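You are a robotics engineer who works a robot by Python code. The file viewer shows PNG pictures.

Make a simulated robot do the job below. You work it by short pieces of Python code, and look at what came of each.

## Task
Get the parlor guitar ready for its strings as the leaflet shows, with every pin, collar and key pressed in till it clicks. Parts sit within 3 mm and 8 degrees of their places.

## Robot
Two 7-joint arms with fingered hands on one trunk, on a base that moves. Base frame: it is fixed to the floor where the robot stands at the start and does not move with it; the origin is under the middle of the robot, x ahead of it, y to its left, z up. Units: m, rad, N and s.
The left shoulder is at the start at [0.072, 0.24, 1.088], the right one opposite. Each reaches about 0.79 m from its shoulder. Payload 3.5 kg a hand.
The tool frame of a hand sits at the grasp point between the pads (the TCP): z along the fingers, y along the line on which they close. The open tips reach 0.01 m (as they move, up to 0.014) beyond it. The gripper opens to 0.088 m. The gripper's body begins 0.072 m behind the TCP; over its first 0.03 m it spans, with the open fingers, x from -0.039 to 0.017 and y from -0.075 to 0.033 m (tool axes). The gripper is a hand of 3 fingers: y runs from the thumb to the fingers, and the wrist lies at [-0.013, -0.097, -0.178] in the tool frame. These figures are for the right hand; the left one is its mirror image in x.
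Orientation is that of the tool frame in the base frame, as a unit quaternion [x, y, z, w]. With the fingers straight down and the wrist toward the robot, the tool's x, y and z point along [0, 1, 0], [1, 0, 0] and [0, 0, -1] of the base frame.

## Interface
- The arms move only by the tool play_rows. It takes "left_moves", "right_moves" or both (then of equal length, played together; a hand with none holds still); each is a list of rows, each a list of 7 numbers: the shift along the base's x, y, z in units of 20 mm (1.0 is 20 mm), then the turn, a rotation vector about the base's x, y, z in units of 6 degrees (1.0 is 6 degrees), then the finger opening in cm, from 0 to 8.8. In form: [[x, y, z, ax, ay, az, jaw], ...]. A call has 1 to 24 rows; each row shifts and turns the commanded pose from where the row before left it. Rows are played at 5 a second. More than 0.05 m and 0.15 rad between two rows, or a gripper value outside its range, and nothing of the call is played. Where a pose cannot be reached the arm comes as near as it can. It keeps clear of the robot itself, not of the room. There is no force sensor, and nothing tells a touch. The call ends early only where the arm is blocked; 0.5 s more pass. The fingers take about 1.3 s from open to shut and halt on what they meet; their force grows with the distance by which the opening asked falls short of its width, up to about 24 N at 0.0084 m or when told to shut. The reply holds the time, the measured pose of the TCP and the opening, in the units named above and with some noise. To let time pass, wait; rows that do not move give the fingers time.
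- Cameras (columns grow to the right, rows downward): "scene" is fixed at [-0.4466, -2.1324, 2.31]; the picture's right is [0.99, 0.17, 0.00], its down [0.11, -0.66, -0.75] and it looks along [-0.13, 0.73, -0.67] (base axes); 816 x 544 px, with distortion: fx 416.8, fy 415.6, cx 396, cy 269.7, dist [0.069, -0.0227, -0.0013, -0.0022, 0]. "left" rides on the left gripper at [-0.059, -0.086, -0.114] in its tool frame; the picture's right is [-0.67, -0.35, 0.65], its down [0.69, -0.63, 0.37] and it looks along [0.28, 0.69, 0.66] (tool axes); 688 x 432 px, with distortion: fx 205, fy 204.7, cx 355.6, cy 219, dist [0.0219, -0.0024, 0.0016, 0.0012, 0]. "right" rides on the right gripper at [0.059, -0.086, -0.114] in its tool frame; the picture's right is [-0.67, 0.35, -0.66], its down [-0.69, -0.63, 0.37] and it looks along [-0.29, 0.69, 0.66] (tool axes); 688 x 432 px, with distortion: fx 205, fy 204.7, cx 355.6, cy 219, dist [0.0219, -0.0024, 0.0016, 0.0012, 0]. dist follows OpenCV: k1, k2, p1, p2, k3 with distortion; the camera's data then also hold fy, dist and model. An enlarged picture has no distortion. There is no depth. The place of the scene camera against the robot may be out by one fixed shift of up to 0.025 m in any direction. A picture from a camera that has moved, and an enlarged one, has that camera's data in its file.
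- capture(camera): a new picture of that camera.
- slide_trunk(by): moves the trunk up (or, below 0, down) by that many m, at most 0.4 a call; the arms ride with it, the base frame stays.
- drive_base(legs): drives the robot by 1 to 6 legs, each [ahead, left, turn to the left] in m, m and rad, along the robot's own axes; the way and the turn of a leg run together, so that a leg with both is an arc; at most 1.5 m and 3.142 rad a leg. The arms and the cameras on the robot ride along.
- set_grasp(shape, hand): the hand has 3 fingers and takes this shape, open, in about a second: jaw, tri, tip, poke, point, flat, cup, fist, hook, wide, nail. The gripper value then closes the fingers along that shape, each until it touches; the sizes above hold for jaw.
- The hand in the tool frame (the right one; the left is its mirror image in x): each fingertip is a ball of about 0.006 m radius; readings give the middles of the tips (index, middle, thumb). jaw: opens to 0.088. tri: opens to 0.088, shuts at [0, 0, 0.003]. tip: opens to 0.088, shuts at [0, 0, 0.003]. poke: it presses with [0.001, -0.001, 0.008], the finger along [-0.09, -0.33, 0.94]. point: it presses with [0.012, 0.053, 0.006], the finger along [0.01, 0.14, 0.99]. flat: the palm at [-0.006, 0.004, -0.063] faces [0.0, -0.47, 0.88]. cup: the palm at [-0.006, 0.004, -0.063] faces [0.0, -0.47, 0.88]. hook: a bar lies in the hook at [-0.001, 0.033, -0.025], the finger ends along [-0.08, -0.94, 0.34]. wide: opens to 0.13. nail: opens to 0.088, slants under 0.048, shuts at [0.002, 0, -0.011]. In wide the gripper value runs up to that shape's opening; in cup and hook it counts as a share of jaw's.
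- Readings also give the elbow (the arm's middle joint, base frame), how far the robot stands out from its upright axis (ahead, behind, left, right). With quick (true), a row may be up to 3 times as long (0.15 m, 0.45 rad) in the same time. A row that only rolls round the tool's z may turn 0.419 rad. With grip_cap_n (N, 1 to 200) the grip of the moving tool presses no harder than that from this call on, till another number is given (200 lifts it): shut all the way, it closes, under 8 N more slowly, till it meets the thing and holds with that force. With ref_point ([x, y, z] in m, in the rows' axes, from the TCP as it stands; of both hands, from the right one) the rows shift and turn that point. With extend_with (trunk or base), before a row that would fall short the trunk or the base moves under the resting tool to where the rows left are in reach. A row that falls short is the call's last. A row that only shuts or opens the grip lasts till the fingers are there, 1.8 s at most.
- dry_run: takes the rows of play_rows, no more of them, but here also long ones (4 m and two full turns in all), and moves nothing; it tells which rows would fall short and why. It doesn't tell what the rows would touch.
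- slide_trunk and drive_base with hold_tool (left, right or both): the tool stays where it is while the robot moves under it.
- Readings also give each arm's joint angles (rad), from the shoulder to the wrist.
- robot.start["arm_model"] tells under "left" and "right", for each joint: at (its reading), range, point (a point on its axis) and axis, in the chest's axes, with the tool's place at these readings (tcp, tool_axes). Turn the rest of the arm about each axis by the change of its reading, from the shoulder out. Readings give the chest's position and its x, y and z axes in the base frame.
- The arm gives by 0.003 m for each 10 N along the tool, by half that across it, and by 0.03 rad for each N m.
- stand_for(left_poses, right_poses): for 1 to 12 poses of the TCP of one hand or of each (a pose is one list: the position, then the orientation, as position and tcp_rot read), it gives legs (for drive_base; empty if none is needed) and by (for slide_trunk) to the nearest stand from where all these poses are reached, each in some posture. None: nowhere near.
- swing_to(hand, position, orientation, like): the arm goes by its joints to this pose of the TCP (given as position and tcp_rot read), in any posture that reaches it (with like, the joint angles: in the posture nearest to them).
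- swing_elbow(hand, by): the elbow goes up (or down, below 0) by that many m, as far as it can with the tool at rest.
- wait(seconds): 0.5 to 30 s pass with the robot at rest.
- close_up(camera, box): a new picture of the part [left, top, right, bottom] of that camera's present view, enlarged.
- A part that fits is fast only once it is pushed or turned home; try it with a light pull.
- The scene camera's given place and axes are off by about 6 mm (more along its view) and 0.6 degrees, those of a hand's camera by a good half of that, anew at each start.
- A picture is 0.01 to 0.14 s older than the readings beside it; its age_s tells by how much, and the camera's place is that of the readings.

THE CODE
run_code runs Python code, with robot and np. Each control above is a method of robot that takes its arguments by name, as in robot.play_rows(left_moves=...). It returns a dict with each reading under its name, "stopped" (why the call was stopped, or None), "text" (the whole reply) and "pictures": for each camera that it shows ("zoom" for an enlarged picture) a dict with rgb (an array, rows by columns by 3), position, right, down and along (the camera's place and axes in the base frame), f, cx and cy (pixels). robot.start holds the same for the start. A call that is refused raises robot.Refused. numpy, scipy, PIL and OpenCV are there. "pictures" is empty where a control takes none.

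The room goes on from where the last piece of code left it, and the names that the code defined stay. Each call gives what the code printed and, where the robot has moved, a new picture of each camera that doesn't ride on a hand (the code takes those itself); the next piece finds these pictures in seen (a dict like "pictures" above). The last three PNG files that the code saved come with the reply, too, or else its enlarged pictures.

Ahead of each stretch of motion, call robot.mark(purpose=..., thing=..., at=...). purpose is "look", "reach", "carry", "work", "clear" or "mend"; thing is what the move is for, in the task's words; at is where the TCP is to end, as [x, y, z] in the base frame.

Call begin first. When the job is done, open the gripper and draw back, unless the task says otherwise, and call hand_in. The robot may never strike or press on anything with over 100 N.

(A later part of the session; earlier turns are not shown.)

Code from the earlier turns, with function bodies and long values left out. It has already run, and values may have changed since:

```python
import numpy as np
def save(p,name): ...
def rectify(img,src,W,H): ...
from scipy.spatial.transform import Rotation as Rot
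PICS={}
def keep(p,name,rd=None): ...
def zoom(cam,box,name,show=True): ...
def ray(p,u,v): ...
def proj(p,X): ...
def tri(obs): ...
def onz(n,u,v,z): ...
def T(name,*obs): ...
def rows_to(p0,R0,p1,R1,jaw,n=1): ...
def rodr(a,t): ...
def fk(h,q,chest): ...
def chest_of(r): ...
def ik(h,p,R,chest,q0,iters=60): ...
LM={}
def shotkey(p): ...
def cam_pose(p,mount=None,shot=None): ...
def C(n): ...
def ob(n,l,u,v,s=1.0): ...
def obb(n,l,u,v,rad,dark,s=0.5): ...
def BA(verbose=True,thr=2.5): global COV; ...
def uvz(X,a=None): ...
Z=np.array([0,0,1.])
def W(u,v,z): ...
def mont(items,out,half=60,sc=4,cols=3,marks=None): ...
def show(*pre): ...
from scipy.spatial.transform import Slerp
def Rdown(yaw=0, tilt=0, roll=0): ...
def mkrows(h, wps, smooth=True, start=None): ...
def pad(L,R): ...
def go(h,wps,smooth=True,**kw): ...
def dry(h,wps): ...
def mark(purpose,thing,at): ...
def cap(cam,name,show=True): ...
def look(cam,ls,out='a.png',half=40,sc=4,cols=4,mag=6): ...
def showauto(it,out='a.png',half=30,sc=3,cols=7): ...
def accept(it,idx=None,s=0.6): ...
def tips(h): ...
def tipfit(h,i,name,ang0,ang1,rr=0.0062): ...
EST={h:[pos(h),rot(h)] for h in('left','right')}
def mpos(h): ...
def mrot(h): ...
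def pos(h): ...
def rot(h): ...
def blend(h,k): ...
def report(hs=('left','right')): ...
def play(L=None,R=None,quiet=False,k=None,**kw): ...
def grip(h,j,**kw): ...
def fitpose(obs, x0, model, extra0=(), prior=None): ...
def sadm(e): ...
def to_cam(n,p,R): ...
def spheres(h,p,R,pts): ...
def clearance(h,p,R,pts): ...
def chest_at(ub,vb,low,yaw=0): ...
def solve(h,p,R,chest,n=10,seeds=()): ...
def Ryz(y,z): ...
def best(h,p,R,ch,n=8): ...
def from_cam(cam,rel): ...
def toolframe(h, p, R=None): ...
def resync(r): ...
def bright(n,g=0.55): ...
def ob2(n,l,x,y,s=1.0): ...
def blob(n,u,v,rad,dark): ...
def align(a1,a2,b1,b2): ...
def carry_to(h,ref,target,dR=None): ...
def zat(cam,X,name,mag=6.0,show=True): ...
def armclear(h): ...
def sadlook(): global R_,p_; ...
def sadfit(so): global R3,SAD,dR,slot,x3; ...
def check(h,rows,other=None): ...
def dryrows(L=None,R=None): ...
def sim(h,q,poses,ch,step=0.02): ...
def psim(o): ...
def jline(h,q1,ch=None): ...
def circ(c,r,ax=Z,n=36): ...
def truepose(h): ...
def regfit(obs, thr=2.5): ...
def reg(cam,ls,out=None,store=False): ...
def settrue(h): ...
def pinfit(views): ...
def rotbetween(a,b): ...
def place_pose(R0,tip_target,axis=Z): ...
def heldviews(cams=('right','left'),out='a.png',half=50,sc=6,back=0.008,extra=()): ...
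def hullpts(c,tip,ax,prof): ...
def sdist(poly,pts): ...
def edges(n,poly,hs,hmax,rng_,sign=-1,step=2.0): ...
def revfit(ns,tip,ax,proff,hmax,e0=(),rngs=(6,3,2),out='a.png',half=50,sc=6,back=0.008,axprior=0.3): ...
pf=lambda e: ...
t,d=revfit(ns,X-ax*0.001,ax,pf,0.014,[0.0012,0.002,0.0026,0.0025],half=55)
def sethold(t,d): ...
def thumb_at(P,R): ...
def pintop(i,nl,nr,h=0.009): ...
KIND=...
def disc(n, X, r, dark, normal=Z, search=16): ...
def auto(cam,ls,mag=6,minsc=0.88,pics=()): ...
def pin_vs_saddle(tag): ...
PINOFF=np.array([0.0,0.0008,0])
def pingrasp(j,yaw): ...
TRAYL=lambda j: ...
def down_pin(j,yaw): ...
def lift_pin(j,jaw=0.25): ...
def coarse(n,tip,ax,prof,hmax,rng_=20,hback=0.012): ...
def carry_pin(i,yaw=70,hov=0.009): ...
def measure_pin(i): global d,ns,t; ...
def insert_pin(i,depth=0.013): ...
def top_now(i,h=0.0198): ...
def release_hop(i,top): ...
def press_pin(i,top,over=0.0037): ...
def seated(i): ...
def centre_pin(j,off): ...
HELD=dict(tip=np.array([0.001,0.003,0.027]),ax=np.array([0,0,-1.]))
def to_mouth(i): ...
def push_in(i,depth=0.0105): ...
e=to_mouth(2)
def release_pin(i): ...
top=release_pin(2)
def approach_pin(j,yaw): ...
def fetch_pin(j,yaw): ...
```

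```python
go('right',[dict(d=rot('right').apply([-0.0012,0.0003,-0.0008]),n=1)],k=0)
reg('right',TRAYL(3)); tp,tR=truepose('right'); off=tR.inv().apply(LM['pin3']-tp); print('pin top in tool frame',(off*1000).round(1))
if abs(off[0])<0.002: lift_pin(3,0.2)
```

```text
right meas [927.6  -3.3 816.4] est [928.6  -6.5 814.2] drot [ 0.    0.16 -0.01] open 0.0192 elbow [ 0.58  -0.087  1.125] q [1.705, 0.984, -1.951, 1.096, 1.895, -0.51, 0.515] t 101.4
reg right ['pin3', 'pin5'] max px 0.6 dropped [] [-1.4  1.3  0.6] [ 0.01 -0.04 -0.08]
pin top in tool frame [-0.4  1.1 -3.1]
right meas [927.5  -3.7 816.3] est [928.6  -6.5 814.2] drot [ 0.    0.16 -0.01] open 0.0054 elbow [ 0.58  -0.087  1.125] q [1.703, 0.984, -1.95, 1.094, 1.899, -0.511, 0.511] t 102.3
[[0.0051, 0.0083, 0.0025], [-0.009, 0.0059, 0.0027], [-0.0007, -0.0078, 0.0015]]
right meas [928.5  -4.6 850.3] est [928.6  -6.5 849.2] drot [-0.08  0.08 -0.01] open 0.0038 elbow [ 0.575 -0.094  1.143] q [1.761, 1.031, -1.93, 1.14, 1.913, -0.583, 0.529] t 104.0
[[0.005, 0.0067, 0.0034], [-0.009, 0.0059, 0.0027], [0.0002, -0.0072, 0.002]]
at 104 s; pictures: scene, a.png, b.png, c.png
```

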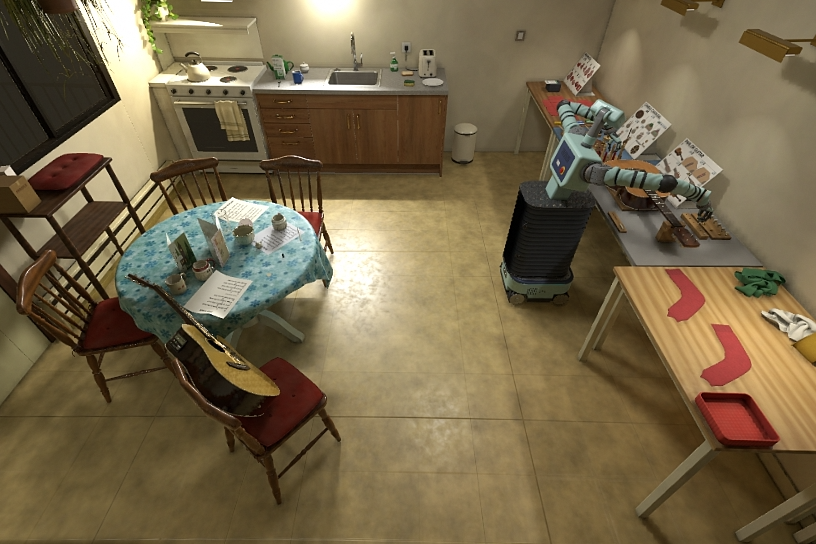

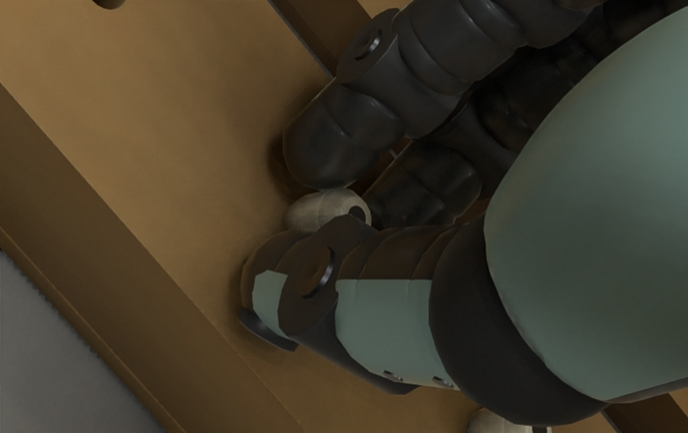

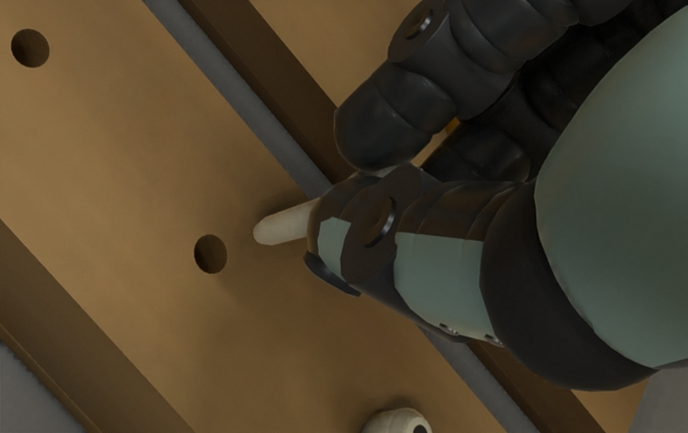

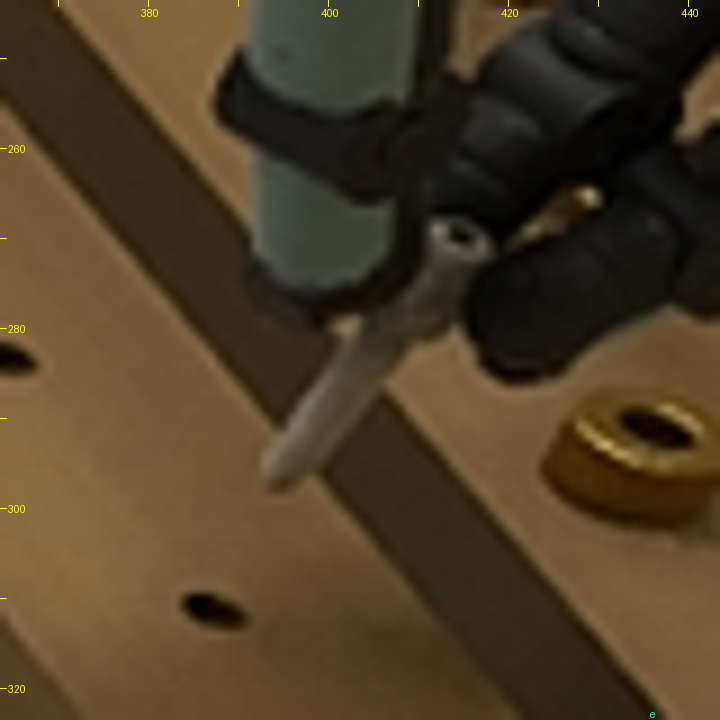

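```python
def set_pin(i):
    global HELD
    HELD=dict(tip=np.array([0.0,0.0015,0.0268]),ax=np.array([-0.03,0.03,-1.]))
    if not carry_pin(i,hov=0.007): return False
    measure_pin(i)
    if np.linalg.norm((t-LM[f'bh{i}'])[:2])>0.006 or d[2]<0.97: print('odd'); return False
    e=to_mouth(i)
    if e>0.0022: print('off at the mouth'); return False
    push_in(i); return True
set_pin(3)
```

```text
right 21 rows; least clearance (0.057, 'thumb/bridge', 20) ik err 0.0001 end elbow [0.61 0.13 1.18] q [ 2.06  0.34 -1.65  1.3   2.   -0.73  0.35]
every row is in reach
right meas [732.6 488.3 938.7] est [733.4 487.7 939.2] drot [-0.1   0.3   0.09] open 0.0013 elbow [0.609 0.124 1.186] q [2.068, 0.349, -1.656, 1.326, 1.995, -0.726, 0.367] t 109.4
['r184', 'l185']
reg right ['bh3', 'bp0', 'bp1', 'bp2'] max px 1.1 dropped [] [-0.   0.7  0.7] [ 0.02 -0.   -0.03]
reg left ['bh4', 'bh5', 'bp0', 'bp1', 'bp2'] max px 0.9 dropped [] [-0.1 -0.9 -0.2] [ 0.02  0.01 -0.02]
coarse [0.2, 0.2]
edge fit: n [83, 70] median res 0.09 extra []
tip rel hole [-0.62  0.54  7.06] axis [0.055 0.    0.998]
{'tip': array([0.0003, 0.0015, 0.0256]), 'ax': array([-0.0771,  0.0456, -0.996 ])}
right meas [731.7 487.5 934.1] est [732.5 487.6 932.4] drot [ 0.05 -0.29 -0.3 ] open 0.0004 elbow [0.605 0.127 1.195] q [2.1, 0.353, -1.712, 1.382, 1.873, -0.651, 0.454] t 110.2
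['r186', 'l187']
reg right ['bp0', 'bp1', 'bp2'] max px 1.0 dropped [] [0.9 0.1 0.7] [ 0.02  0.02 -0.02]
reg left ['bh4', 'bh5', 'bp0', 'bp1', 'bp2'] max px 1.1 dropped [] [-0.2 -1.1 -0.3] [ 0.02 -0.   -0.03]
coarse [0.5, 0.5]
edge fit: n [76, 63] median res 0.21 extra []
tip rel hole [1.07 0.29 1.5 ] axis [-0.038 -0.012  0.999]
{'tip': array([-0.0002,  0.0016,  0.0276]), 'ax': array([-0.0502,  0.0244, -0.9984])}
right meas [731.8 488.8 921.4] est [731.9 487.7 922.3] drot [-0.02  0.03  0.1 ] open 0.0004 elbow [0.606 0.132 1.192] q [2.096, 0.34, -1.745, 1.382, 1.854, -0.613, 0.459] t 111.5
at 111 s; pictures: scene, a.png, b.png, c.png
```

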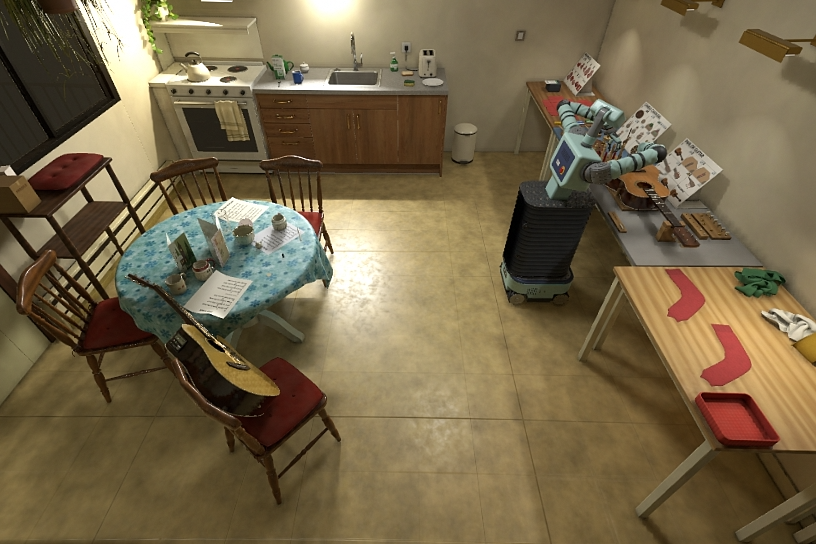

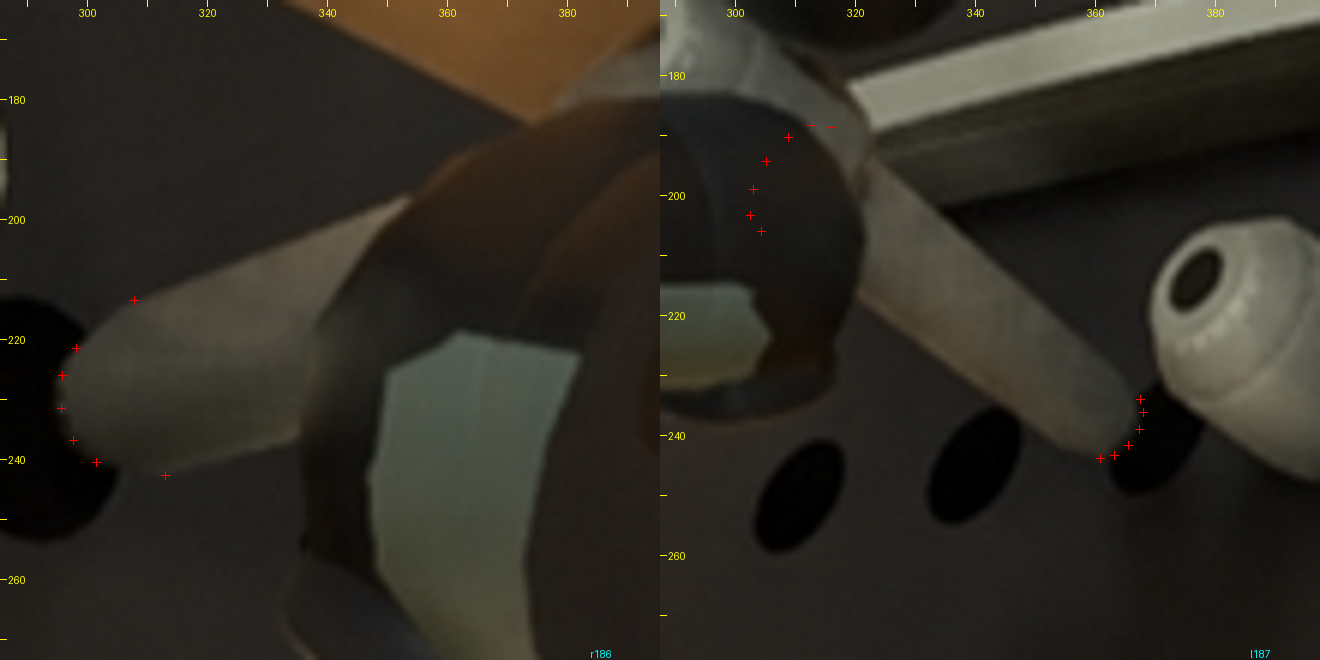

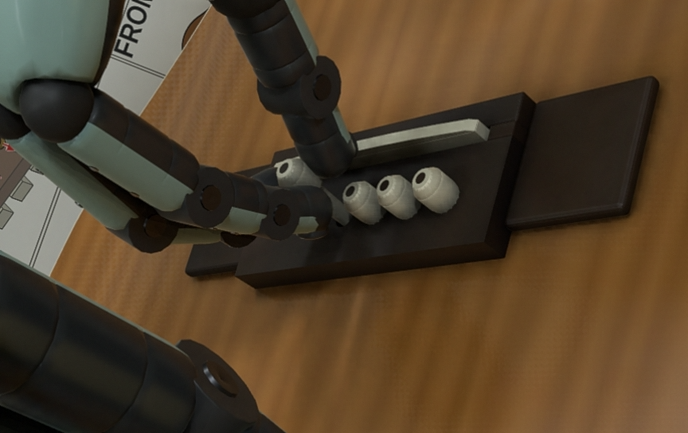

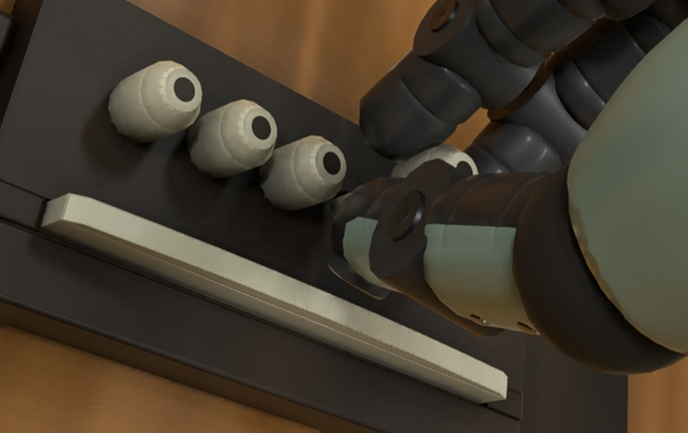

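```python
top=release_pin(3)
if top is not None: press_pin(3,top)
```

```text
right meas [729.5 488.9 935.2] est [731.9 487.7 937.3] drot [-0.14  0.39  0.28] open 0.0162 elbow [0.61  0.13  1.176] q [2.035, 0.332, -1.618, 1.274, 2.094, -0.798, 0.264] t 113.8
reg left ['bh4', 'bh5', 'bp0', 'bp1', 'bp2'] max px 1.2 dropped [] [-0.1 -1.  -0.4] [ 0.02 -0.01 -0.03]
left (np.float64(342.3939319849014), np.float64(214.3497649729252), 0.9481094479560852)
reg right ['bp0', 'bp1', 'bp2'] max px 0.8 dropped [] [0.6 0.8 0.3] [-0.01  0.02 -0.02]
right (np.float64(340.4403452575207), np.float64(204.0598130747676), 0.9662594795227051)
top rel hole [-1.61 -0.19 22.85] [0.1, 0.1]
right meas [741.2 503.4 920.6] est [740.6 503.7 918.7] drot [-0.14 -0.08 -0.29] open 0.0178 elbow [0.606 0.148 1.158] q [1.998, 0.255, -1.606, 1.157, 2.087, -0.81, 0.227] t 116.1
TCP over pressed-home height -1.8
at 116 s; pictures: scene, a.png, b.png, c.png
```

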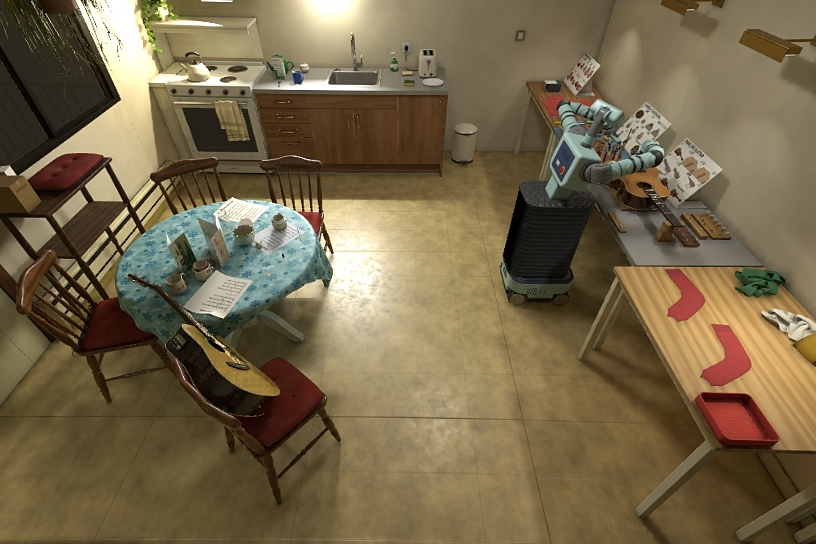

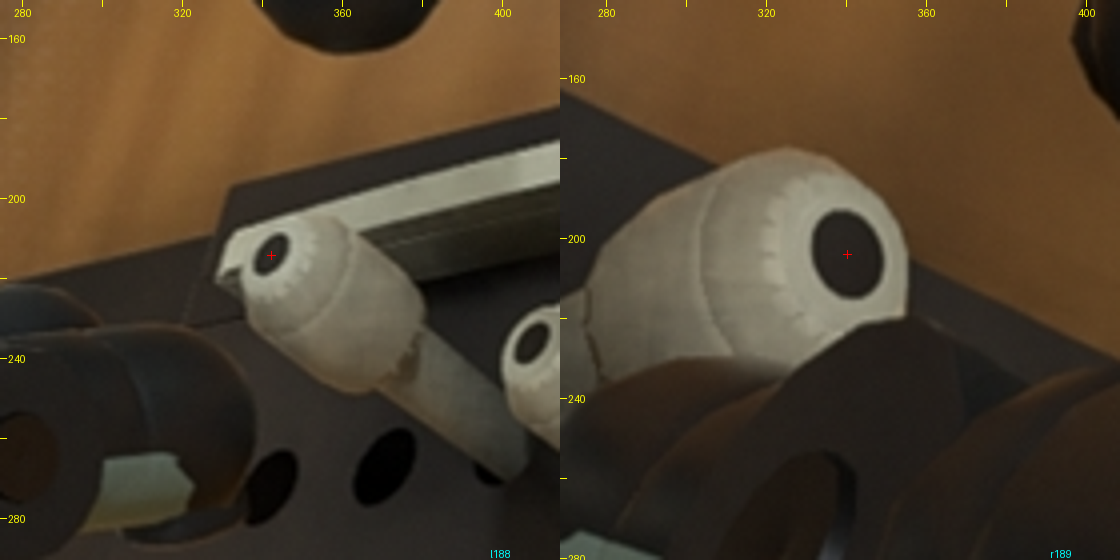

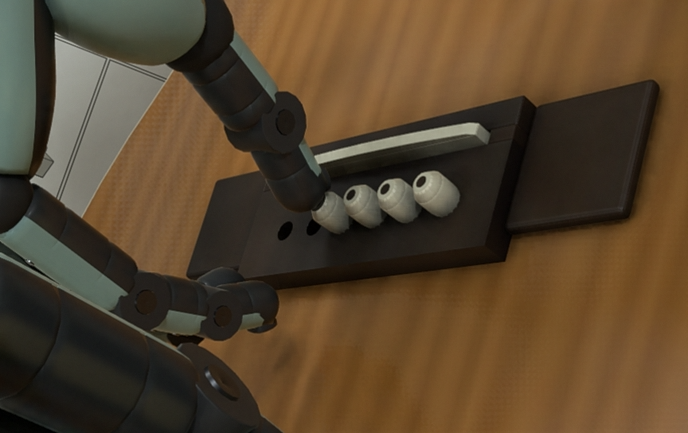

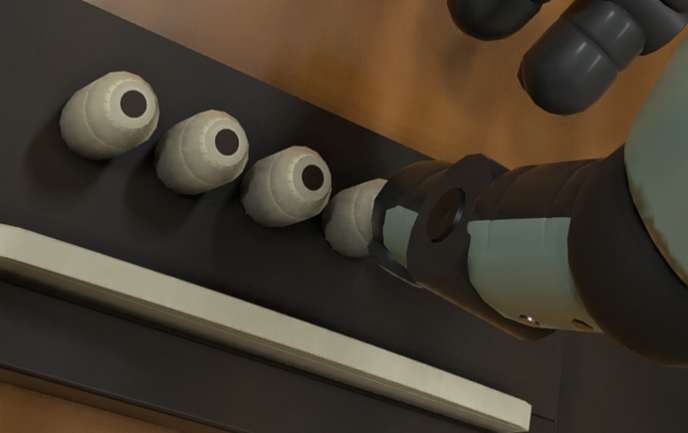

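```python
go('right',[dict(d=-Z*0.0025,n=1)],k=0)
zat('left',LM['bh3'],'b',6)
```

```text
right meas [741.2 503.6 920.3] est [740.6 503.7 916.2] drot [-0.14 -0.08 -0.29] open 0.0178 elbow [0.606 0.149 1.158] q [1.997, 0.251, -1.604, 1.15, 2.089, -0.812, 0.223] t 116.7
at 117 s; pictures: scene, b.png
```

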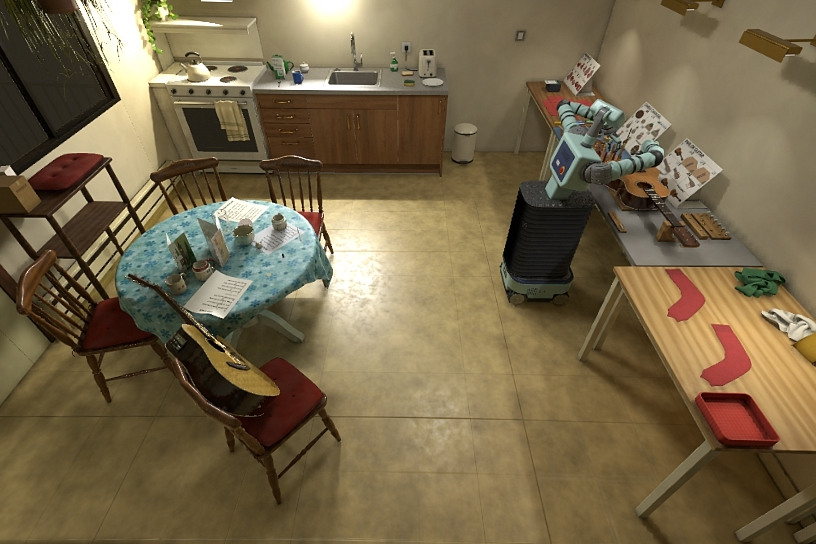

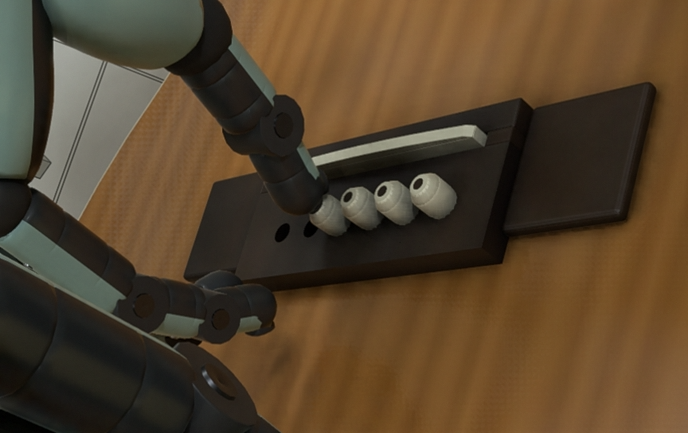

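```python
KIND['th']=(0.0028,True)
for j in range(6): LM[f'th{j}']=LM[f'pin{j}']-Z*0.0097
TRAYL=lambda j:[f'pin{i}' for i in range(j,6)]+[f'th{i}' for i in range(max(0,j-2),j)]+['col4','col5']
_pp=press_pin
def press_pin(i,top):
    _pp(i,top,0.005); give=(mpos('right')-pos('right'))[2]
    if give<0.0032: go('right',[dict(d=-Z*(0.0045-give),n=1)],k=0); zat('left',LM[f'bh{i}'],'b',6)
def pingrasp(j,yaw):
    R=Rdown(yaw); return LM[f'pin{j}']-R.apply(PINOFF)-Z*0.0026,R
def centre_pin(j,off):
    e=off-np.r_[PINOFF[:2],-0.0026]
    if abs(e[0])>0.0015 or abs(e[1])>0.002 or e[2]>0.0012:
        go('right',[dict(d=rot('right').apply([e[0]*1.1,e[1]*0.6,max(0,e[2])*0.6]),n=1)],k=0)
        reg('right',TRAYL(j)); tp,tR=truepose('right'); off=tR.inv().apply(LM[f'pin{j}']-tp); print('pin top in tool frame',(off*1000).round(1))
    return off
fetch_pin(4,4)
```

```text
right 23 rows; least clearance (0.041, 'thumb/bridge', 0) ik err 0.0002 end elbow [ 0.57 -0.1   1.13] q [ 1.7   1.02 -1.95  1.05  1.98 -0.53  0.46]
every row is in reach
right meas [928.3 -44.9 830.2] est [927.1 -43.8 828.2] drot [ 0.08  0.08 -0.34] open 0.0171 elbow [ 0.57  -0.1    1.133] q [1.737, 1.042, -1.993, 1.08, 1.979, -0.524, 0.48] t 122.4
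reg right ['pin4', 'th3'] max px 0.3 dropped [] [-1.4  0.2 -1. ] [-0.01 -0.04 -0.  ]
off [-0.3 -0.  14.6]
reg left ['bh5', 'bp0'] max px 0.8 dropped [] [ 0.7 -0.8 -0.2] [ 0.01  0.06 -0.02]
pin 0: top 9.71 mm over the bridge, aside 0.02, score 0.94
pin 1: top 9.65 mm over the bridge, aside 0.00, score 0.91
pin 2: top 9.94 mm over the bridge, aside 0.13, score 0.95
pin 3: top 9.80 mm over the bridge, aside 0.20, score 0.92
right meas [928.7 -43.1 817.3] est [927.1 -43.8 815.2] drot [ 0.17  0.15 -0.34] open 0.017 elbow [ 0.573 -0.097  1.124] q [1.707, 1.025, -1.986, 1.061, 1.969, -0.501, 0.475] t 123.5
reg right ['pin4', 'th3'] max px 0.4 dropped [] [-1.4  0.1 -1.7] [-0.01 -0.04 -0.01]
pin top in tool frame [-2.   0.9 -0.4]
right meas [929.6 -45.7 816.8] est [927.4 -46.  813.9] drot [ 0.08  0.08 -0.18] open 0.0176 elbow [ 0.574 -0.097  1.124] q [1.698, 1.025, -1.974, 1.049, 1.979, -0.506, 0.456] t 124.1
reg: nothing found
pin top in tool frame [ 2.  -1.5 -1. ]
not centred
at 124 s; pictures: scene, d.png, a.png
```

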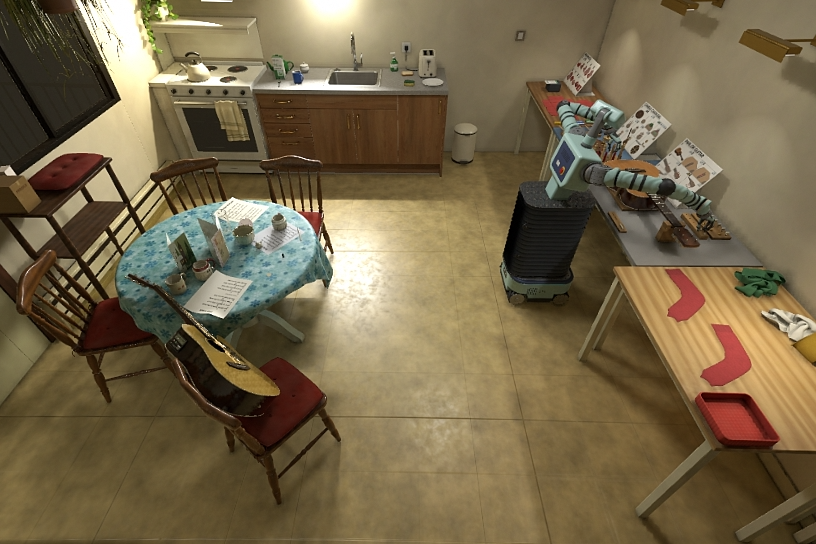

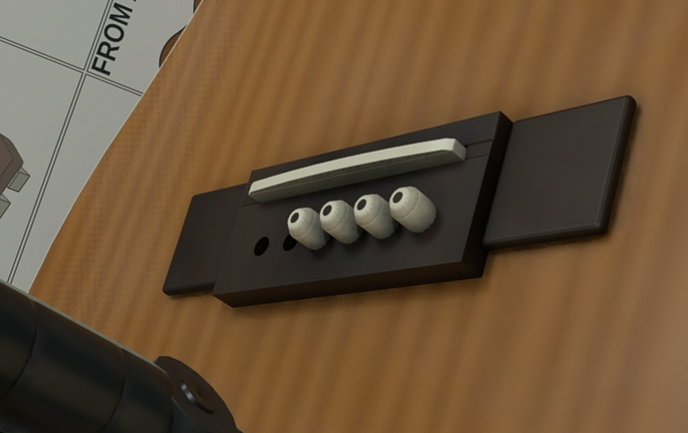

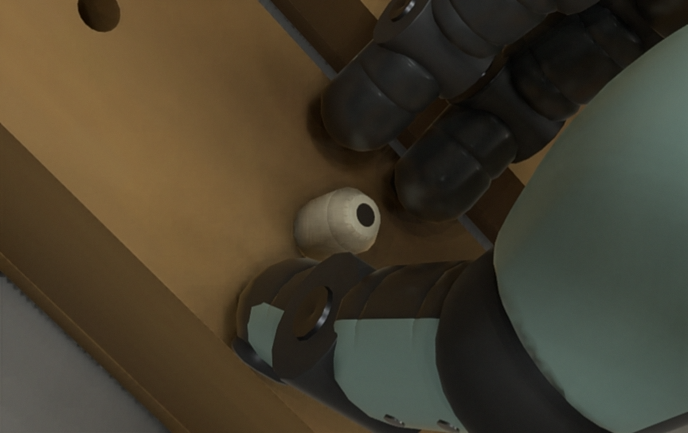

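```python
_disc=disc
def disc(n,X,r,dark,normal=Z,search=None):
    if search is None: search=int(np.clip(0.0036*PICS[n]['f']/np.linalg.norm(X-PICS[n]['position']),10,30))
    return _disc(n,X,r,dark,normal,search)
reg('right',TRAYL(4)); tp,tR=truepose('right'); off=tR.inv().apply(LM['pin4']-tp); print('pin top in tool frame',(off*1000).round(1))
if abs(off[0])<0.0018 and off[2]<-0.0015: lift_pin(4,0.2)
```

```text
reg right ['pin4', 'th3'] max px 0.3 dropped [] [-2.5  0.  -1.3] [-0.   -0.05 -0.  ]
pin top in tool frame [-0.1  0.3 -1.8]
right meas [928.8 -46.9 814.6] est [927.4 -46.  813.9] drot [-0.07  0.25 -0.34] open 0.0055 elbow [ 0.572 -0.098  1.122] q [1.696, 1.025, -1.974, 1.049, 1.979, -0.508, 0.456] t 125.0
[[0.0046, 0.0072, 0.0027], [-0.0092, 0.0049, 0.0024], [-0.0002, -0.0076, 0.0021]]
right meas [928.3 -45.9 850.4] est [927.4 -46.  848.9] drot [ 0.01  0.16 -0.34] open 0.0046 elbow [ 0.568 -0.099  1.145] q [1.773, 1.063, -2.005, 1.096, 2.016, -0.552, 0.464] t 126.7
[[0.0046, 0.0072, 0.0027], [-0.0092, 0.0049, 0.0024], [-0.0002, -0.0076, 0.0021]]
at 127 s; pictures: scene, a.png, b.png, c.png
```

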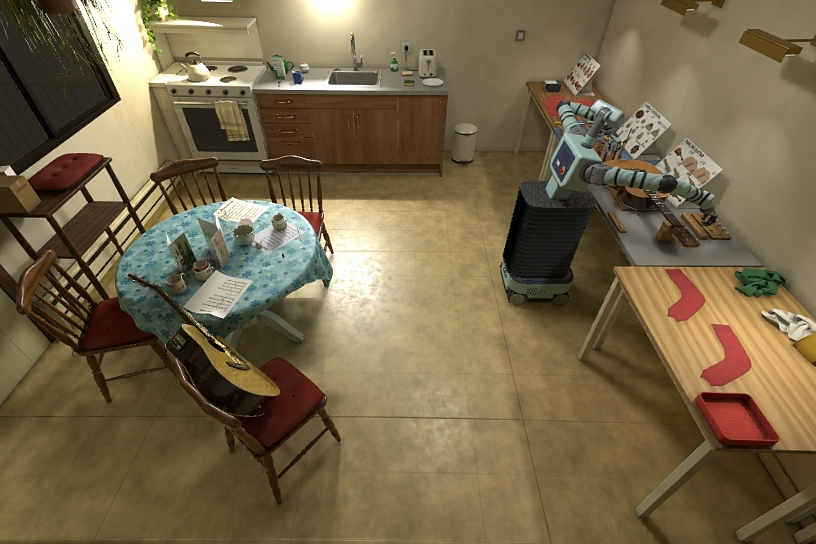

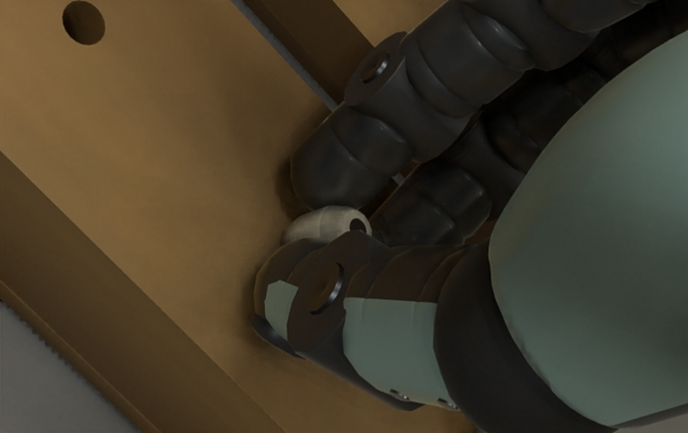

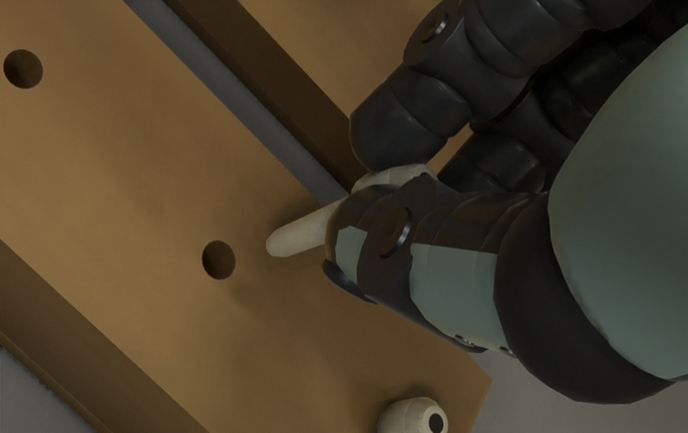

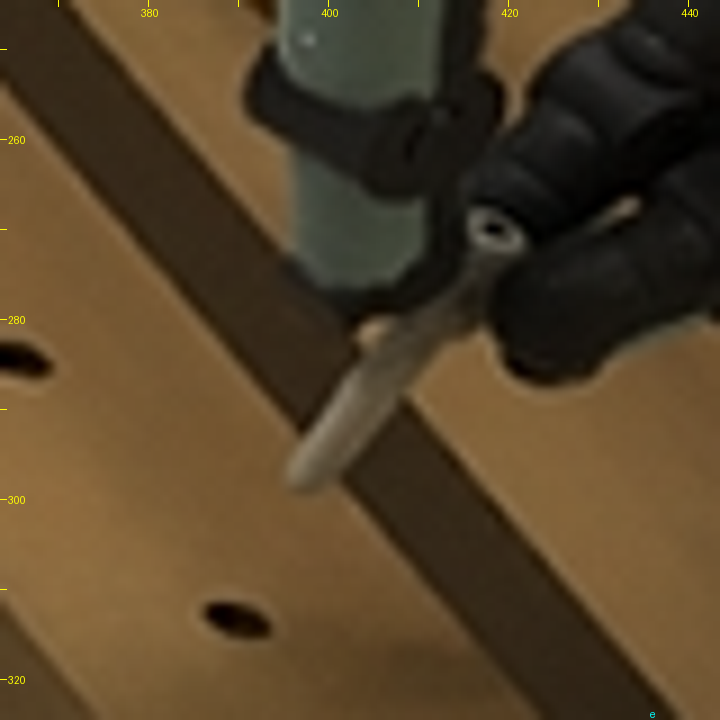

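```python
set_pin(4)
```

```text
right 21 rows; least clearance (0.057, 'thumb/bridge', 20) ik err 0.0001 end elbow [0.61 0.13 1.18] q [ 2.07  0.32 -1.68  1.25  2.08 -0.72  0.26]
every row is in reach
right meas [745.4 486.7 939.2] est [744.9 487.6 939.1] drot [ 0.01 -0.2  -0.02] open 0.0036 elbow [0.606 0.128 1.184] q [2.086, 0.342, -1.684, 1.279, 2.063, -0.712, 0.29] t 132.1
['r211', 'l212']
reg right ['bh4', 'bp0', 'bp1', 'bp2', 'bp3'] max px 1.5 dropped [] [ 0.8 -0.3  0.8] [ 0.07  0.03 -0.06]
reg left ['bh5', 'bp0', 'bp1', 'bp2', 'bp3'] max px 0.7 dropped [] [-0.6 -1.  -0.3] [ 0.03 -0.02 -0.03]
coarse [0.2, 0.2]
edge fit: n [76, 66] median res 0.15 extra []
tip rel hole [ 1.74 -2.04  7.13] axis [0.002 0.03  1.   ]
{'tip': array([-0.0009, -0.0004,  0.027 ]), 'ax': array([-0.0254,  0.0614, -0.9978])}
right meas [744.1 488.3 932.6] est [744.5 488.9 933.8] drot [-0.1   0.22 -0.15] open 0.0037 elbow [0.606 0.126 1.184] q [2.07, 0.351, -1.689, 1.304, 2.026, -0.66, 0.3] t 133.2
['r214', 'l215']
reg right ['bp0', 'bp1', 'bp2', 'bp3'] max px 1.4 dropped [] [-0.2  0.6 -0.4] [ 0.02 -0.   -0.07]
reg left ['bh5', 'bp0', 'bp1', 'bp2', 'bp3'] max px 0.7 dropped [] [-0.5 -1.1 -0.3] [ 0.03 -0.02 -0.03]
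coarse [1.6, 1.6]
edge fit: n [64, 51] median res 0.2 extra []
tip rel hole [-0.29  0.38  0.98] axis [-0.008 -0.034  0.999]
{'tip': array([-0.0007,  0.0013,  0.0263]), 'ax': array([-0.0275,  0.0233, -0.9994])}
right meas [745.2 489.6 922.4] est [744.2 487.3 921. ] drot [ 0.16  0.12 -0.05] open 0.0038 elbow [0.612 0.128 1.176] q [2.053, 0.34, -1.698, 1.297, 2.004, -0.642, 0.3] t 134.5
at 134 s; pictures: scene, a.png, b.png, c.png
```

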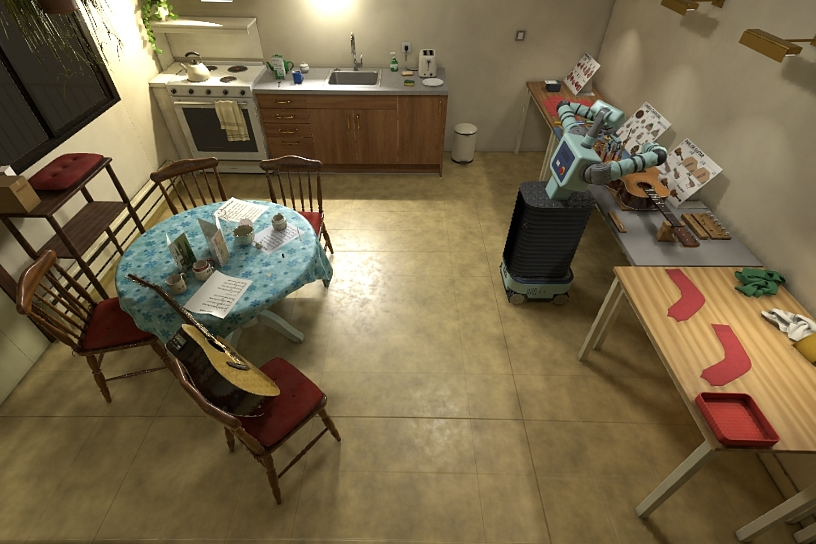

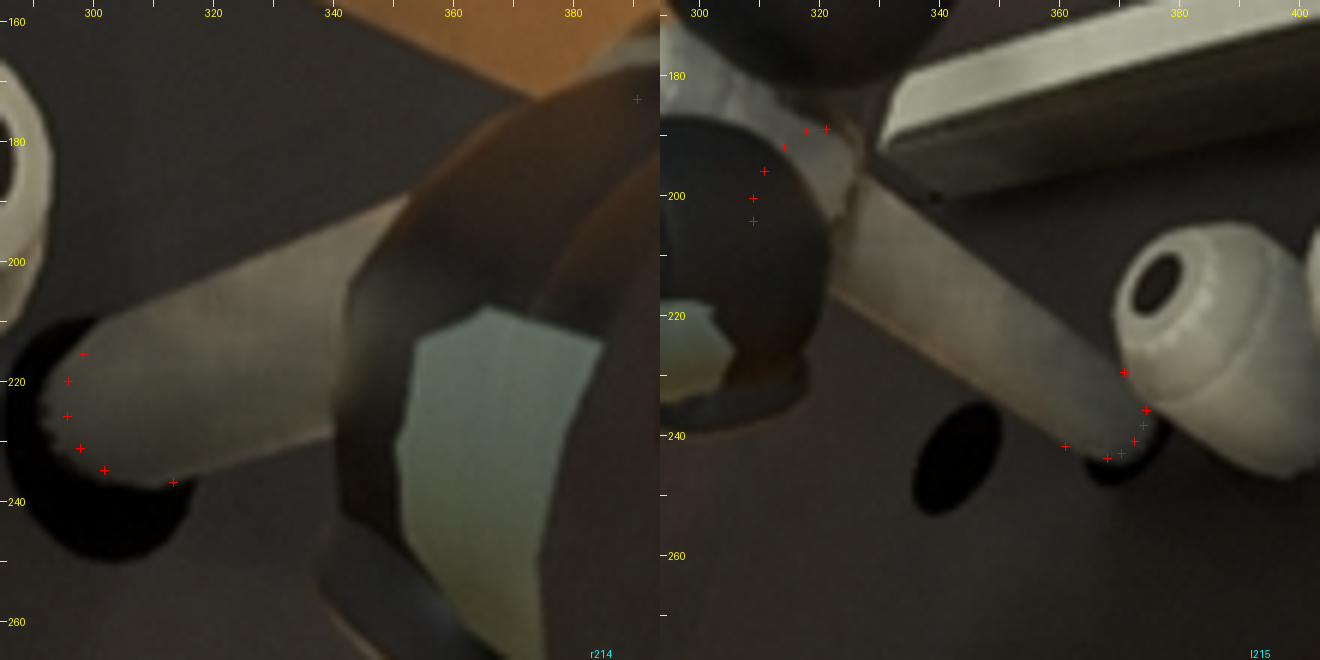

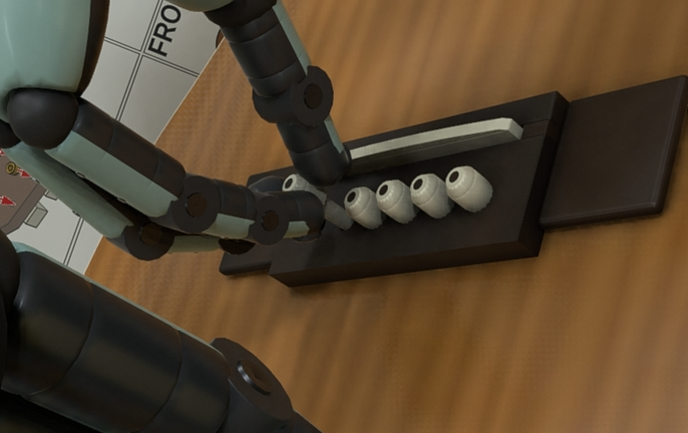

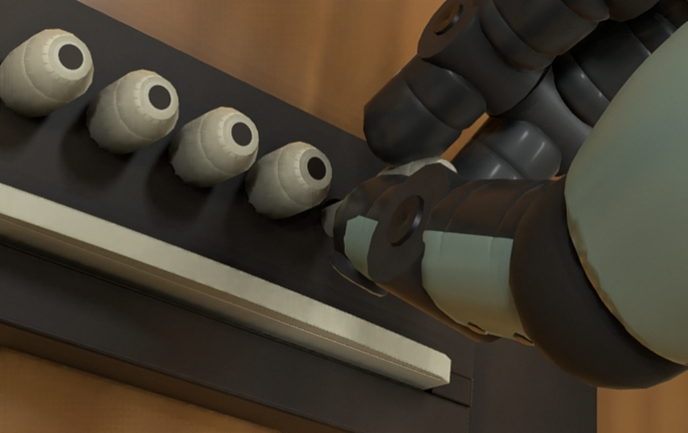

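```python
top=release_pin(4)
if top is not None: press_pin(4,top)
```

```text
right meas [743.1 489.1 937.5] est [744.2 487.3 936. ] drot [ 0.28 -0.3  -0.18] open 0.0175 elbow [0.61  0.131 1.173] q [2.046, 0.325, -1.627, 1.225, 2.135, -0.796, 0.213] t 136.8
reg left ['bh5', 'bp0', 'bp1', 'bp2', 'bp3'] max px 0.8 dropped [] [-0.6 -1.  -0.2] [ 0.03 -0.02 -0.03]
left (np.float64(346.21888625621796), np.float64(224.8737114071846), 0.9008316397666931)
reg right ['bp0', 'bp1', 'bp2', 'bp3'] max px 1.7 dropped [] [-1.1 -0.1  1.2] [ 0.05 -0.03 -0.04]
right (np.float64(354.7938693165779), np.float64(219.94993944838643), 0.9189249873161316)
top rel hole [ 0.77  0.56 19.93] [0.0, 0.0]
right meas [754.3 502.3 921.4] est [752.1 503.7 917.3] drot [-0.2   0.16 -0.18] open 0.017 elbow [0.609 0.151 1.153] q [2.0, 0.241, -1.602, 1.089, 2.154, -0.838, 0.157] t 139.0
TCP over pressed-home height -0.9
at 139 s; pictures: scene, a.png, b.png, c.png
```

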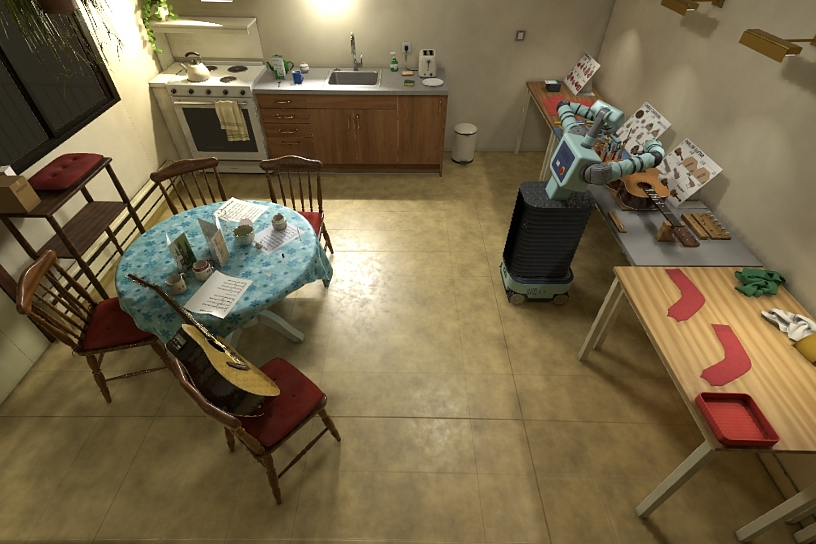

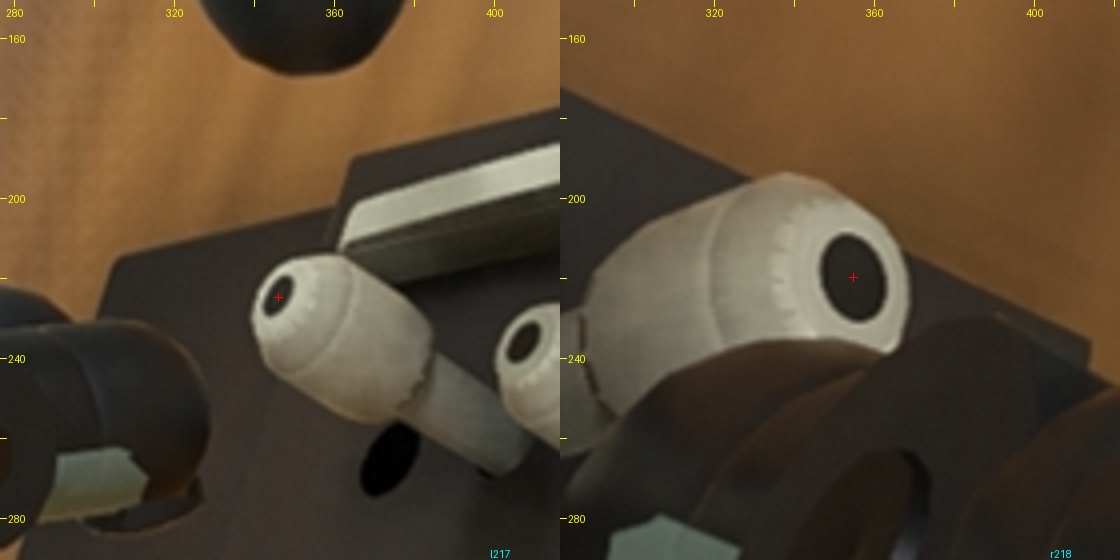

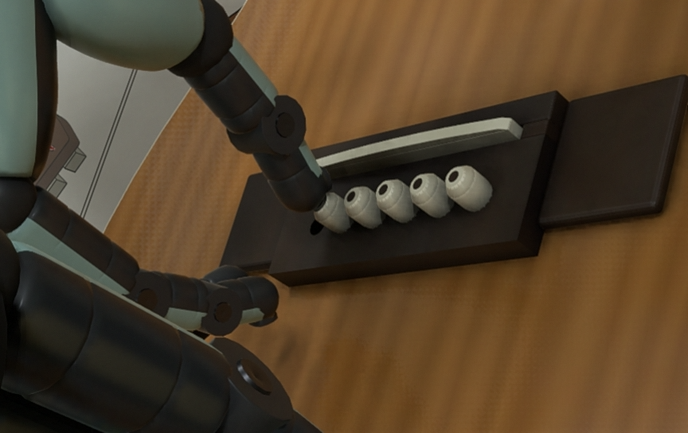

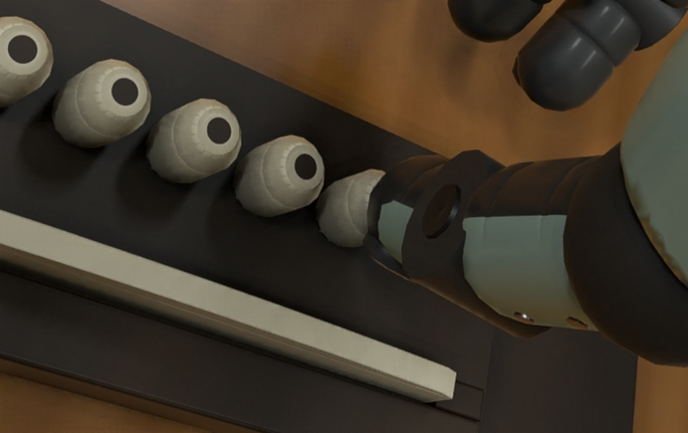

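```python
def down_pin(j,yaw):
    g,R=pingrasp(j,yaw); g=g+R.apply([-0.001,0,0.0005])
    go('right',[dict(p=g+Z*0.008,R=R,n=1),dict(p=g,n=2)],k=0); reg('right',TRAYL(j)); tp,tR=truepose('right'); off=tR.inv().apply(LM[f'pin{j}']-tp); print('pin top in tool frame',(off*1000).round(1)); return off
fetch_pin(5,0)
```

```text
right 23 rows; least clearance (0.042, 'thumb/bridge', 0) ik err 0.0002 end elbow [ 0.57 -0.11  1.12] q [ 1.69  1.06 -1.98  1.    2.06 -0.53  0.4 ]
every row is in reach
right meas [929.2 -85.8 828.8] est [927.1 -83.8 827.9] drot [ 0.09  0.07 -0.08] open 0.0191 elbow [ 0.566 -0.106  1.129] q [1.693, 1.056, -1.993, 0.991, 2.084, -0.527, 0.387] t 144.5
reg right ['pin5', 'th4'] max px 1.1 dropped [] [-2.9 -1.2  0.3] [ 0.01 -0.04  0.1 ]
off [ 2.1  0.8 12.2]
reg left ['bp0'] max px 0.0 dropped [] [-0.1 -0.1 -0. ] [ 0.01 -0.   -0.  ]
pin 0: top 9.89 mm over the bridge, aside 0.15, score 0.94
pin 1: top 9.82 mm over the bridge, aside 0.11, score 0.93
pin 2: top 10.03 mm over the bridge, aside 0.08, score 0.94
pin 3: top 9.93 mm over the bridge, aside 0.04, score 0.95
pin 4: top 10.26 mm over the bridge, aside 0.03, score 0.91
right meas [927.3 -85.9 816.3] est [927.1 -84.8 814.4] drot [ 0.1   0.24 -0.08] open 0.0191 elbow [ 0.566 -0.104  1.118] q [1.662, 1.042, -1.983, 0.974, 2.077, -0.508, 0.377] t 145.8
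reg right ['pin5', 'th3', 'th4'] max px 2.0 dropped [] [-2.  -0.6 -0.6] [ 0.01 -0.04  0.08]
pin top in tool frame [ 0.1  1.3 -2. ]
right meas [927.6 -87.7 815.4] est [927.1 -84.8 814.4] drot [ 0.1   0.24 -0.08] open 0.0042 elbow [ 0.566 -0.103  1.12 ] q [1.662, 1.044, -1.983, 0.976, 2.075, -0.506, 0.377] t 147.4
[[0.0045, 0.0062, 0.0033], [-0.0094, 0.0052, 0.0029], [-0.0006, -0.0074, 0.0015]]
right meas [928.1 -87.8 851. ] est [927.1 -84.8 849.4] drot [ 0.09  0.07 -0.08] open 0.0022 elbow [ 0.561 -0.115  1.141] q [1.731, 1.094, -1.977, 1.03, 2.068, -0.576, 0.415] t 149.1
[[0.0045, 0.0062, 0.0033], [-0.009, 0.0037, 0.0033], [-0.0007, -0.0096, 0.0036]]
at 149 s; pictures: scene, a.png, b.png, c.png
```

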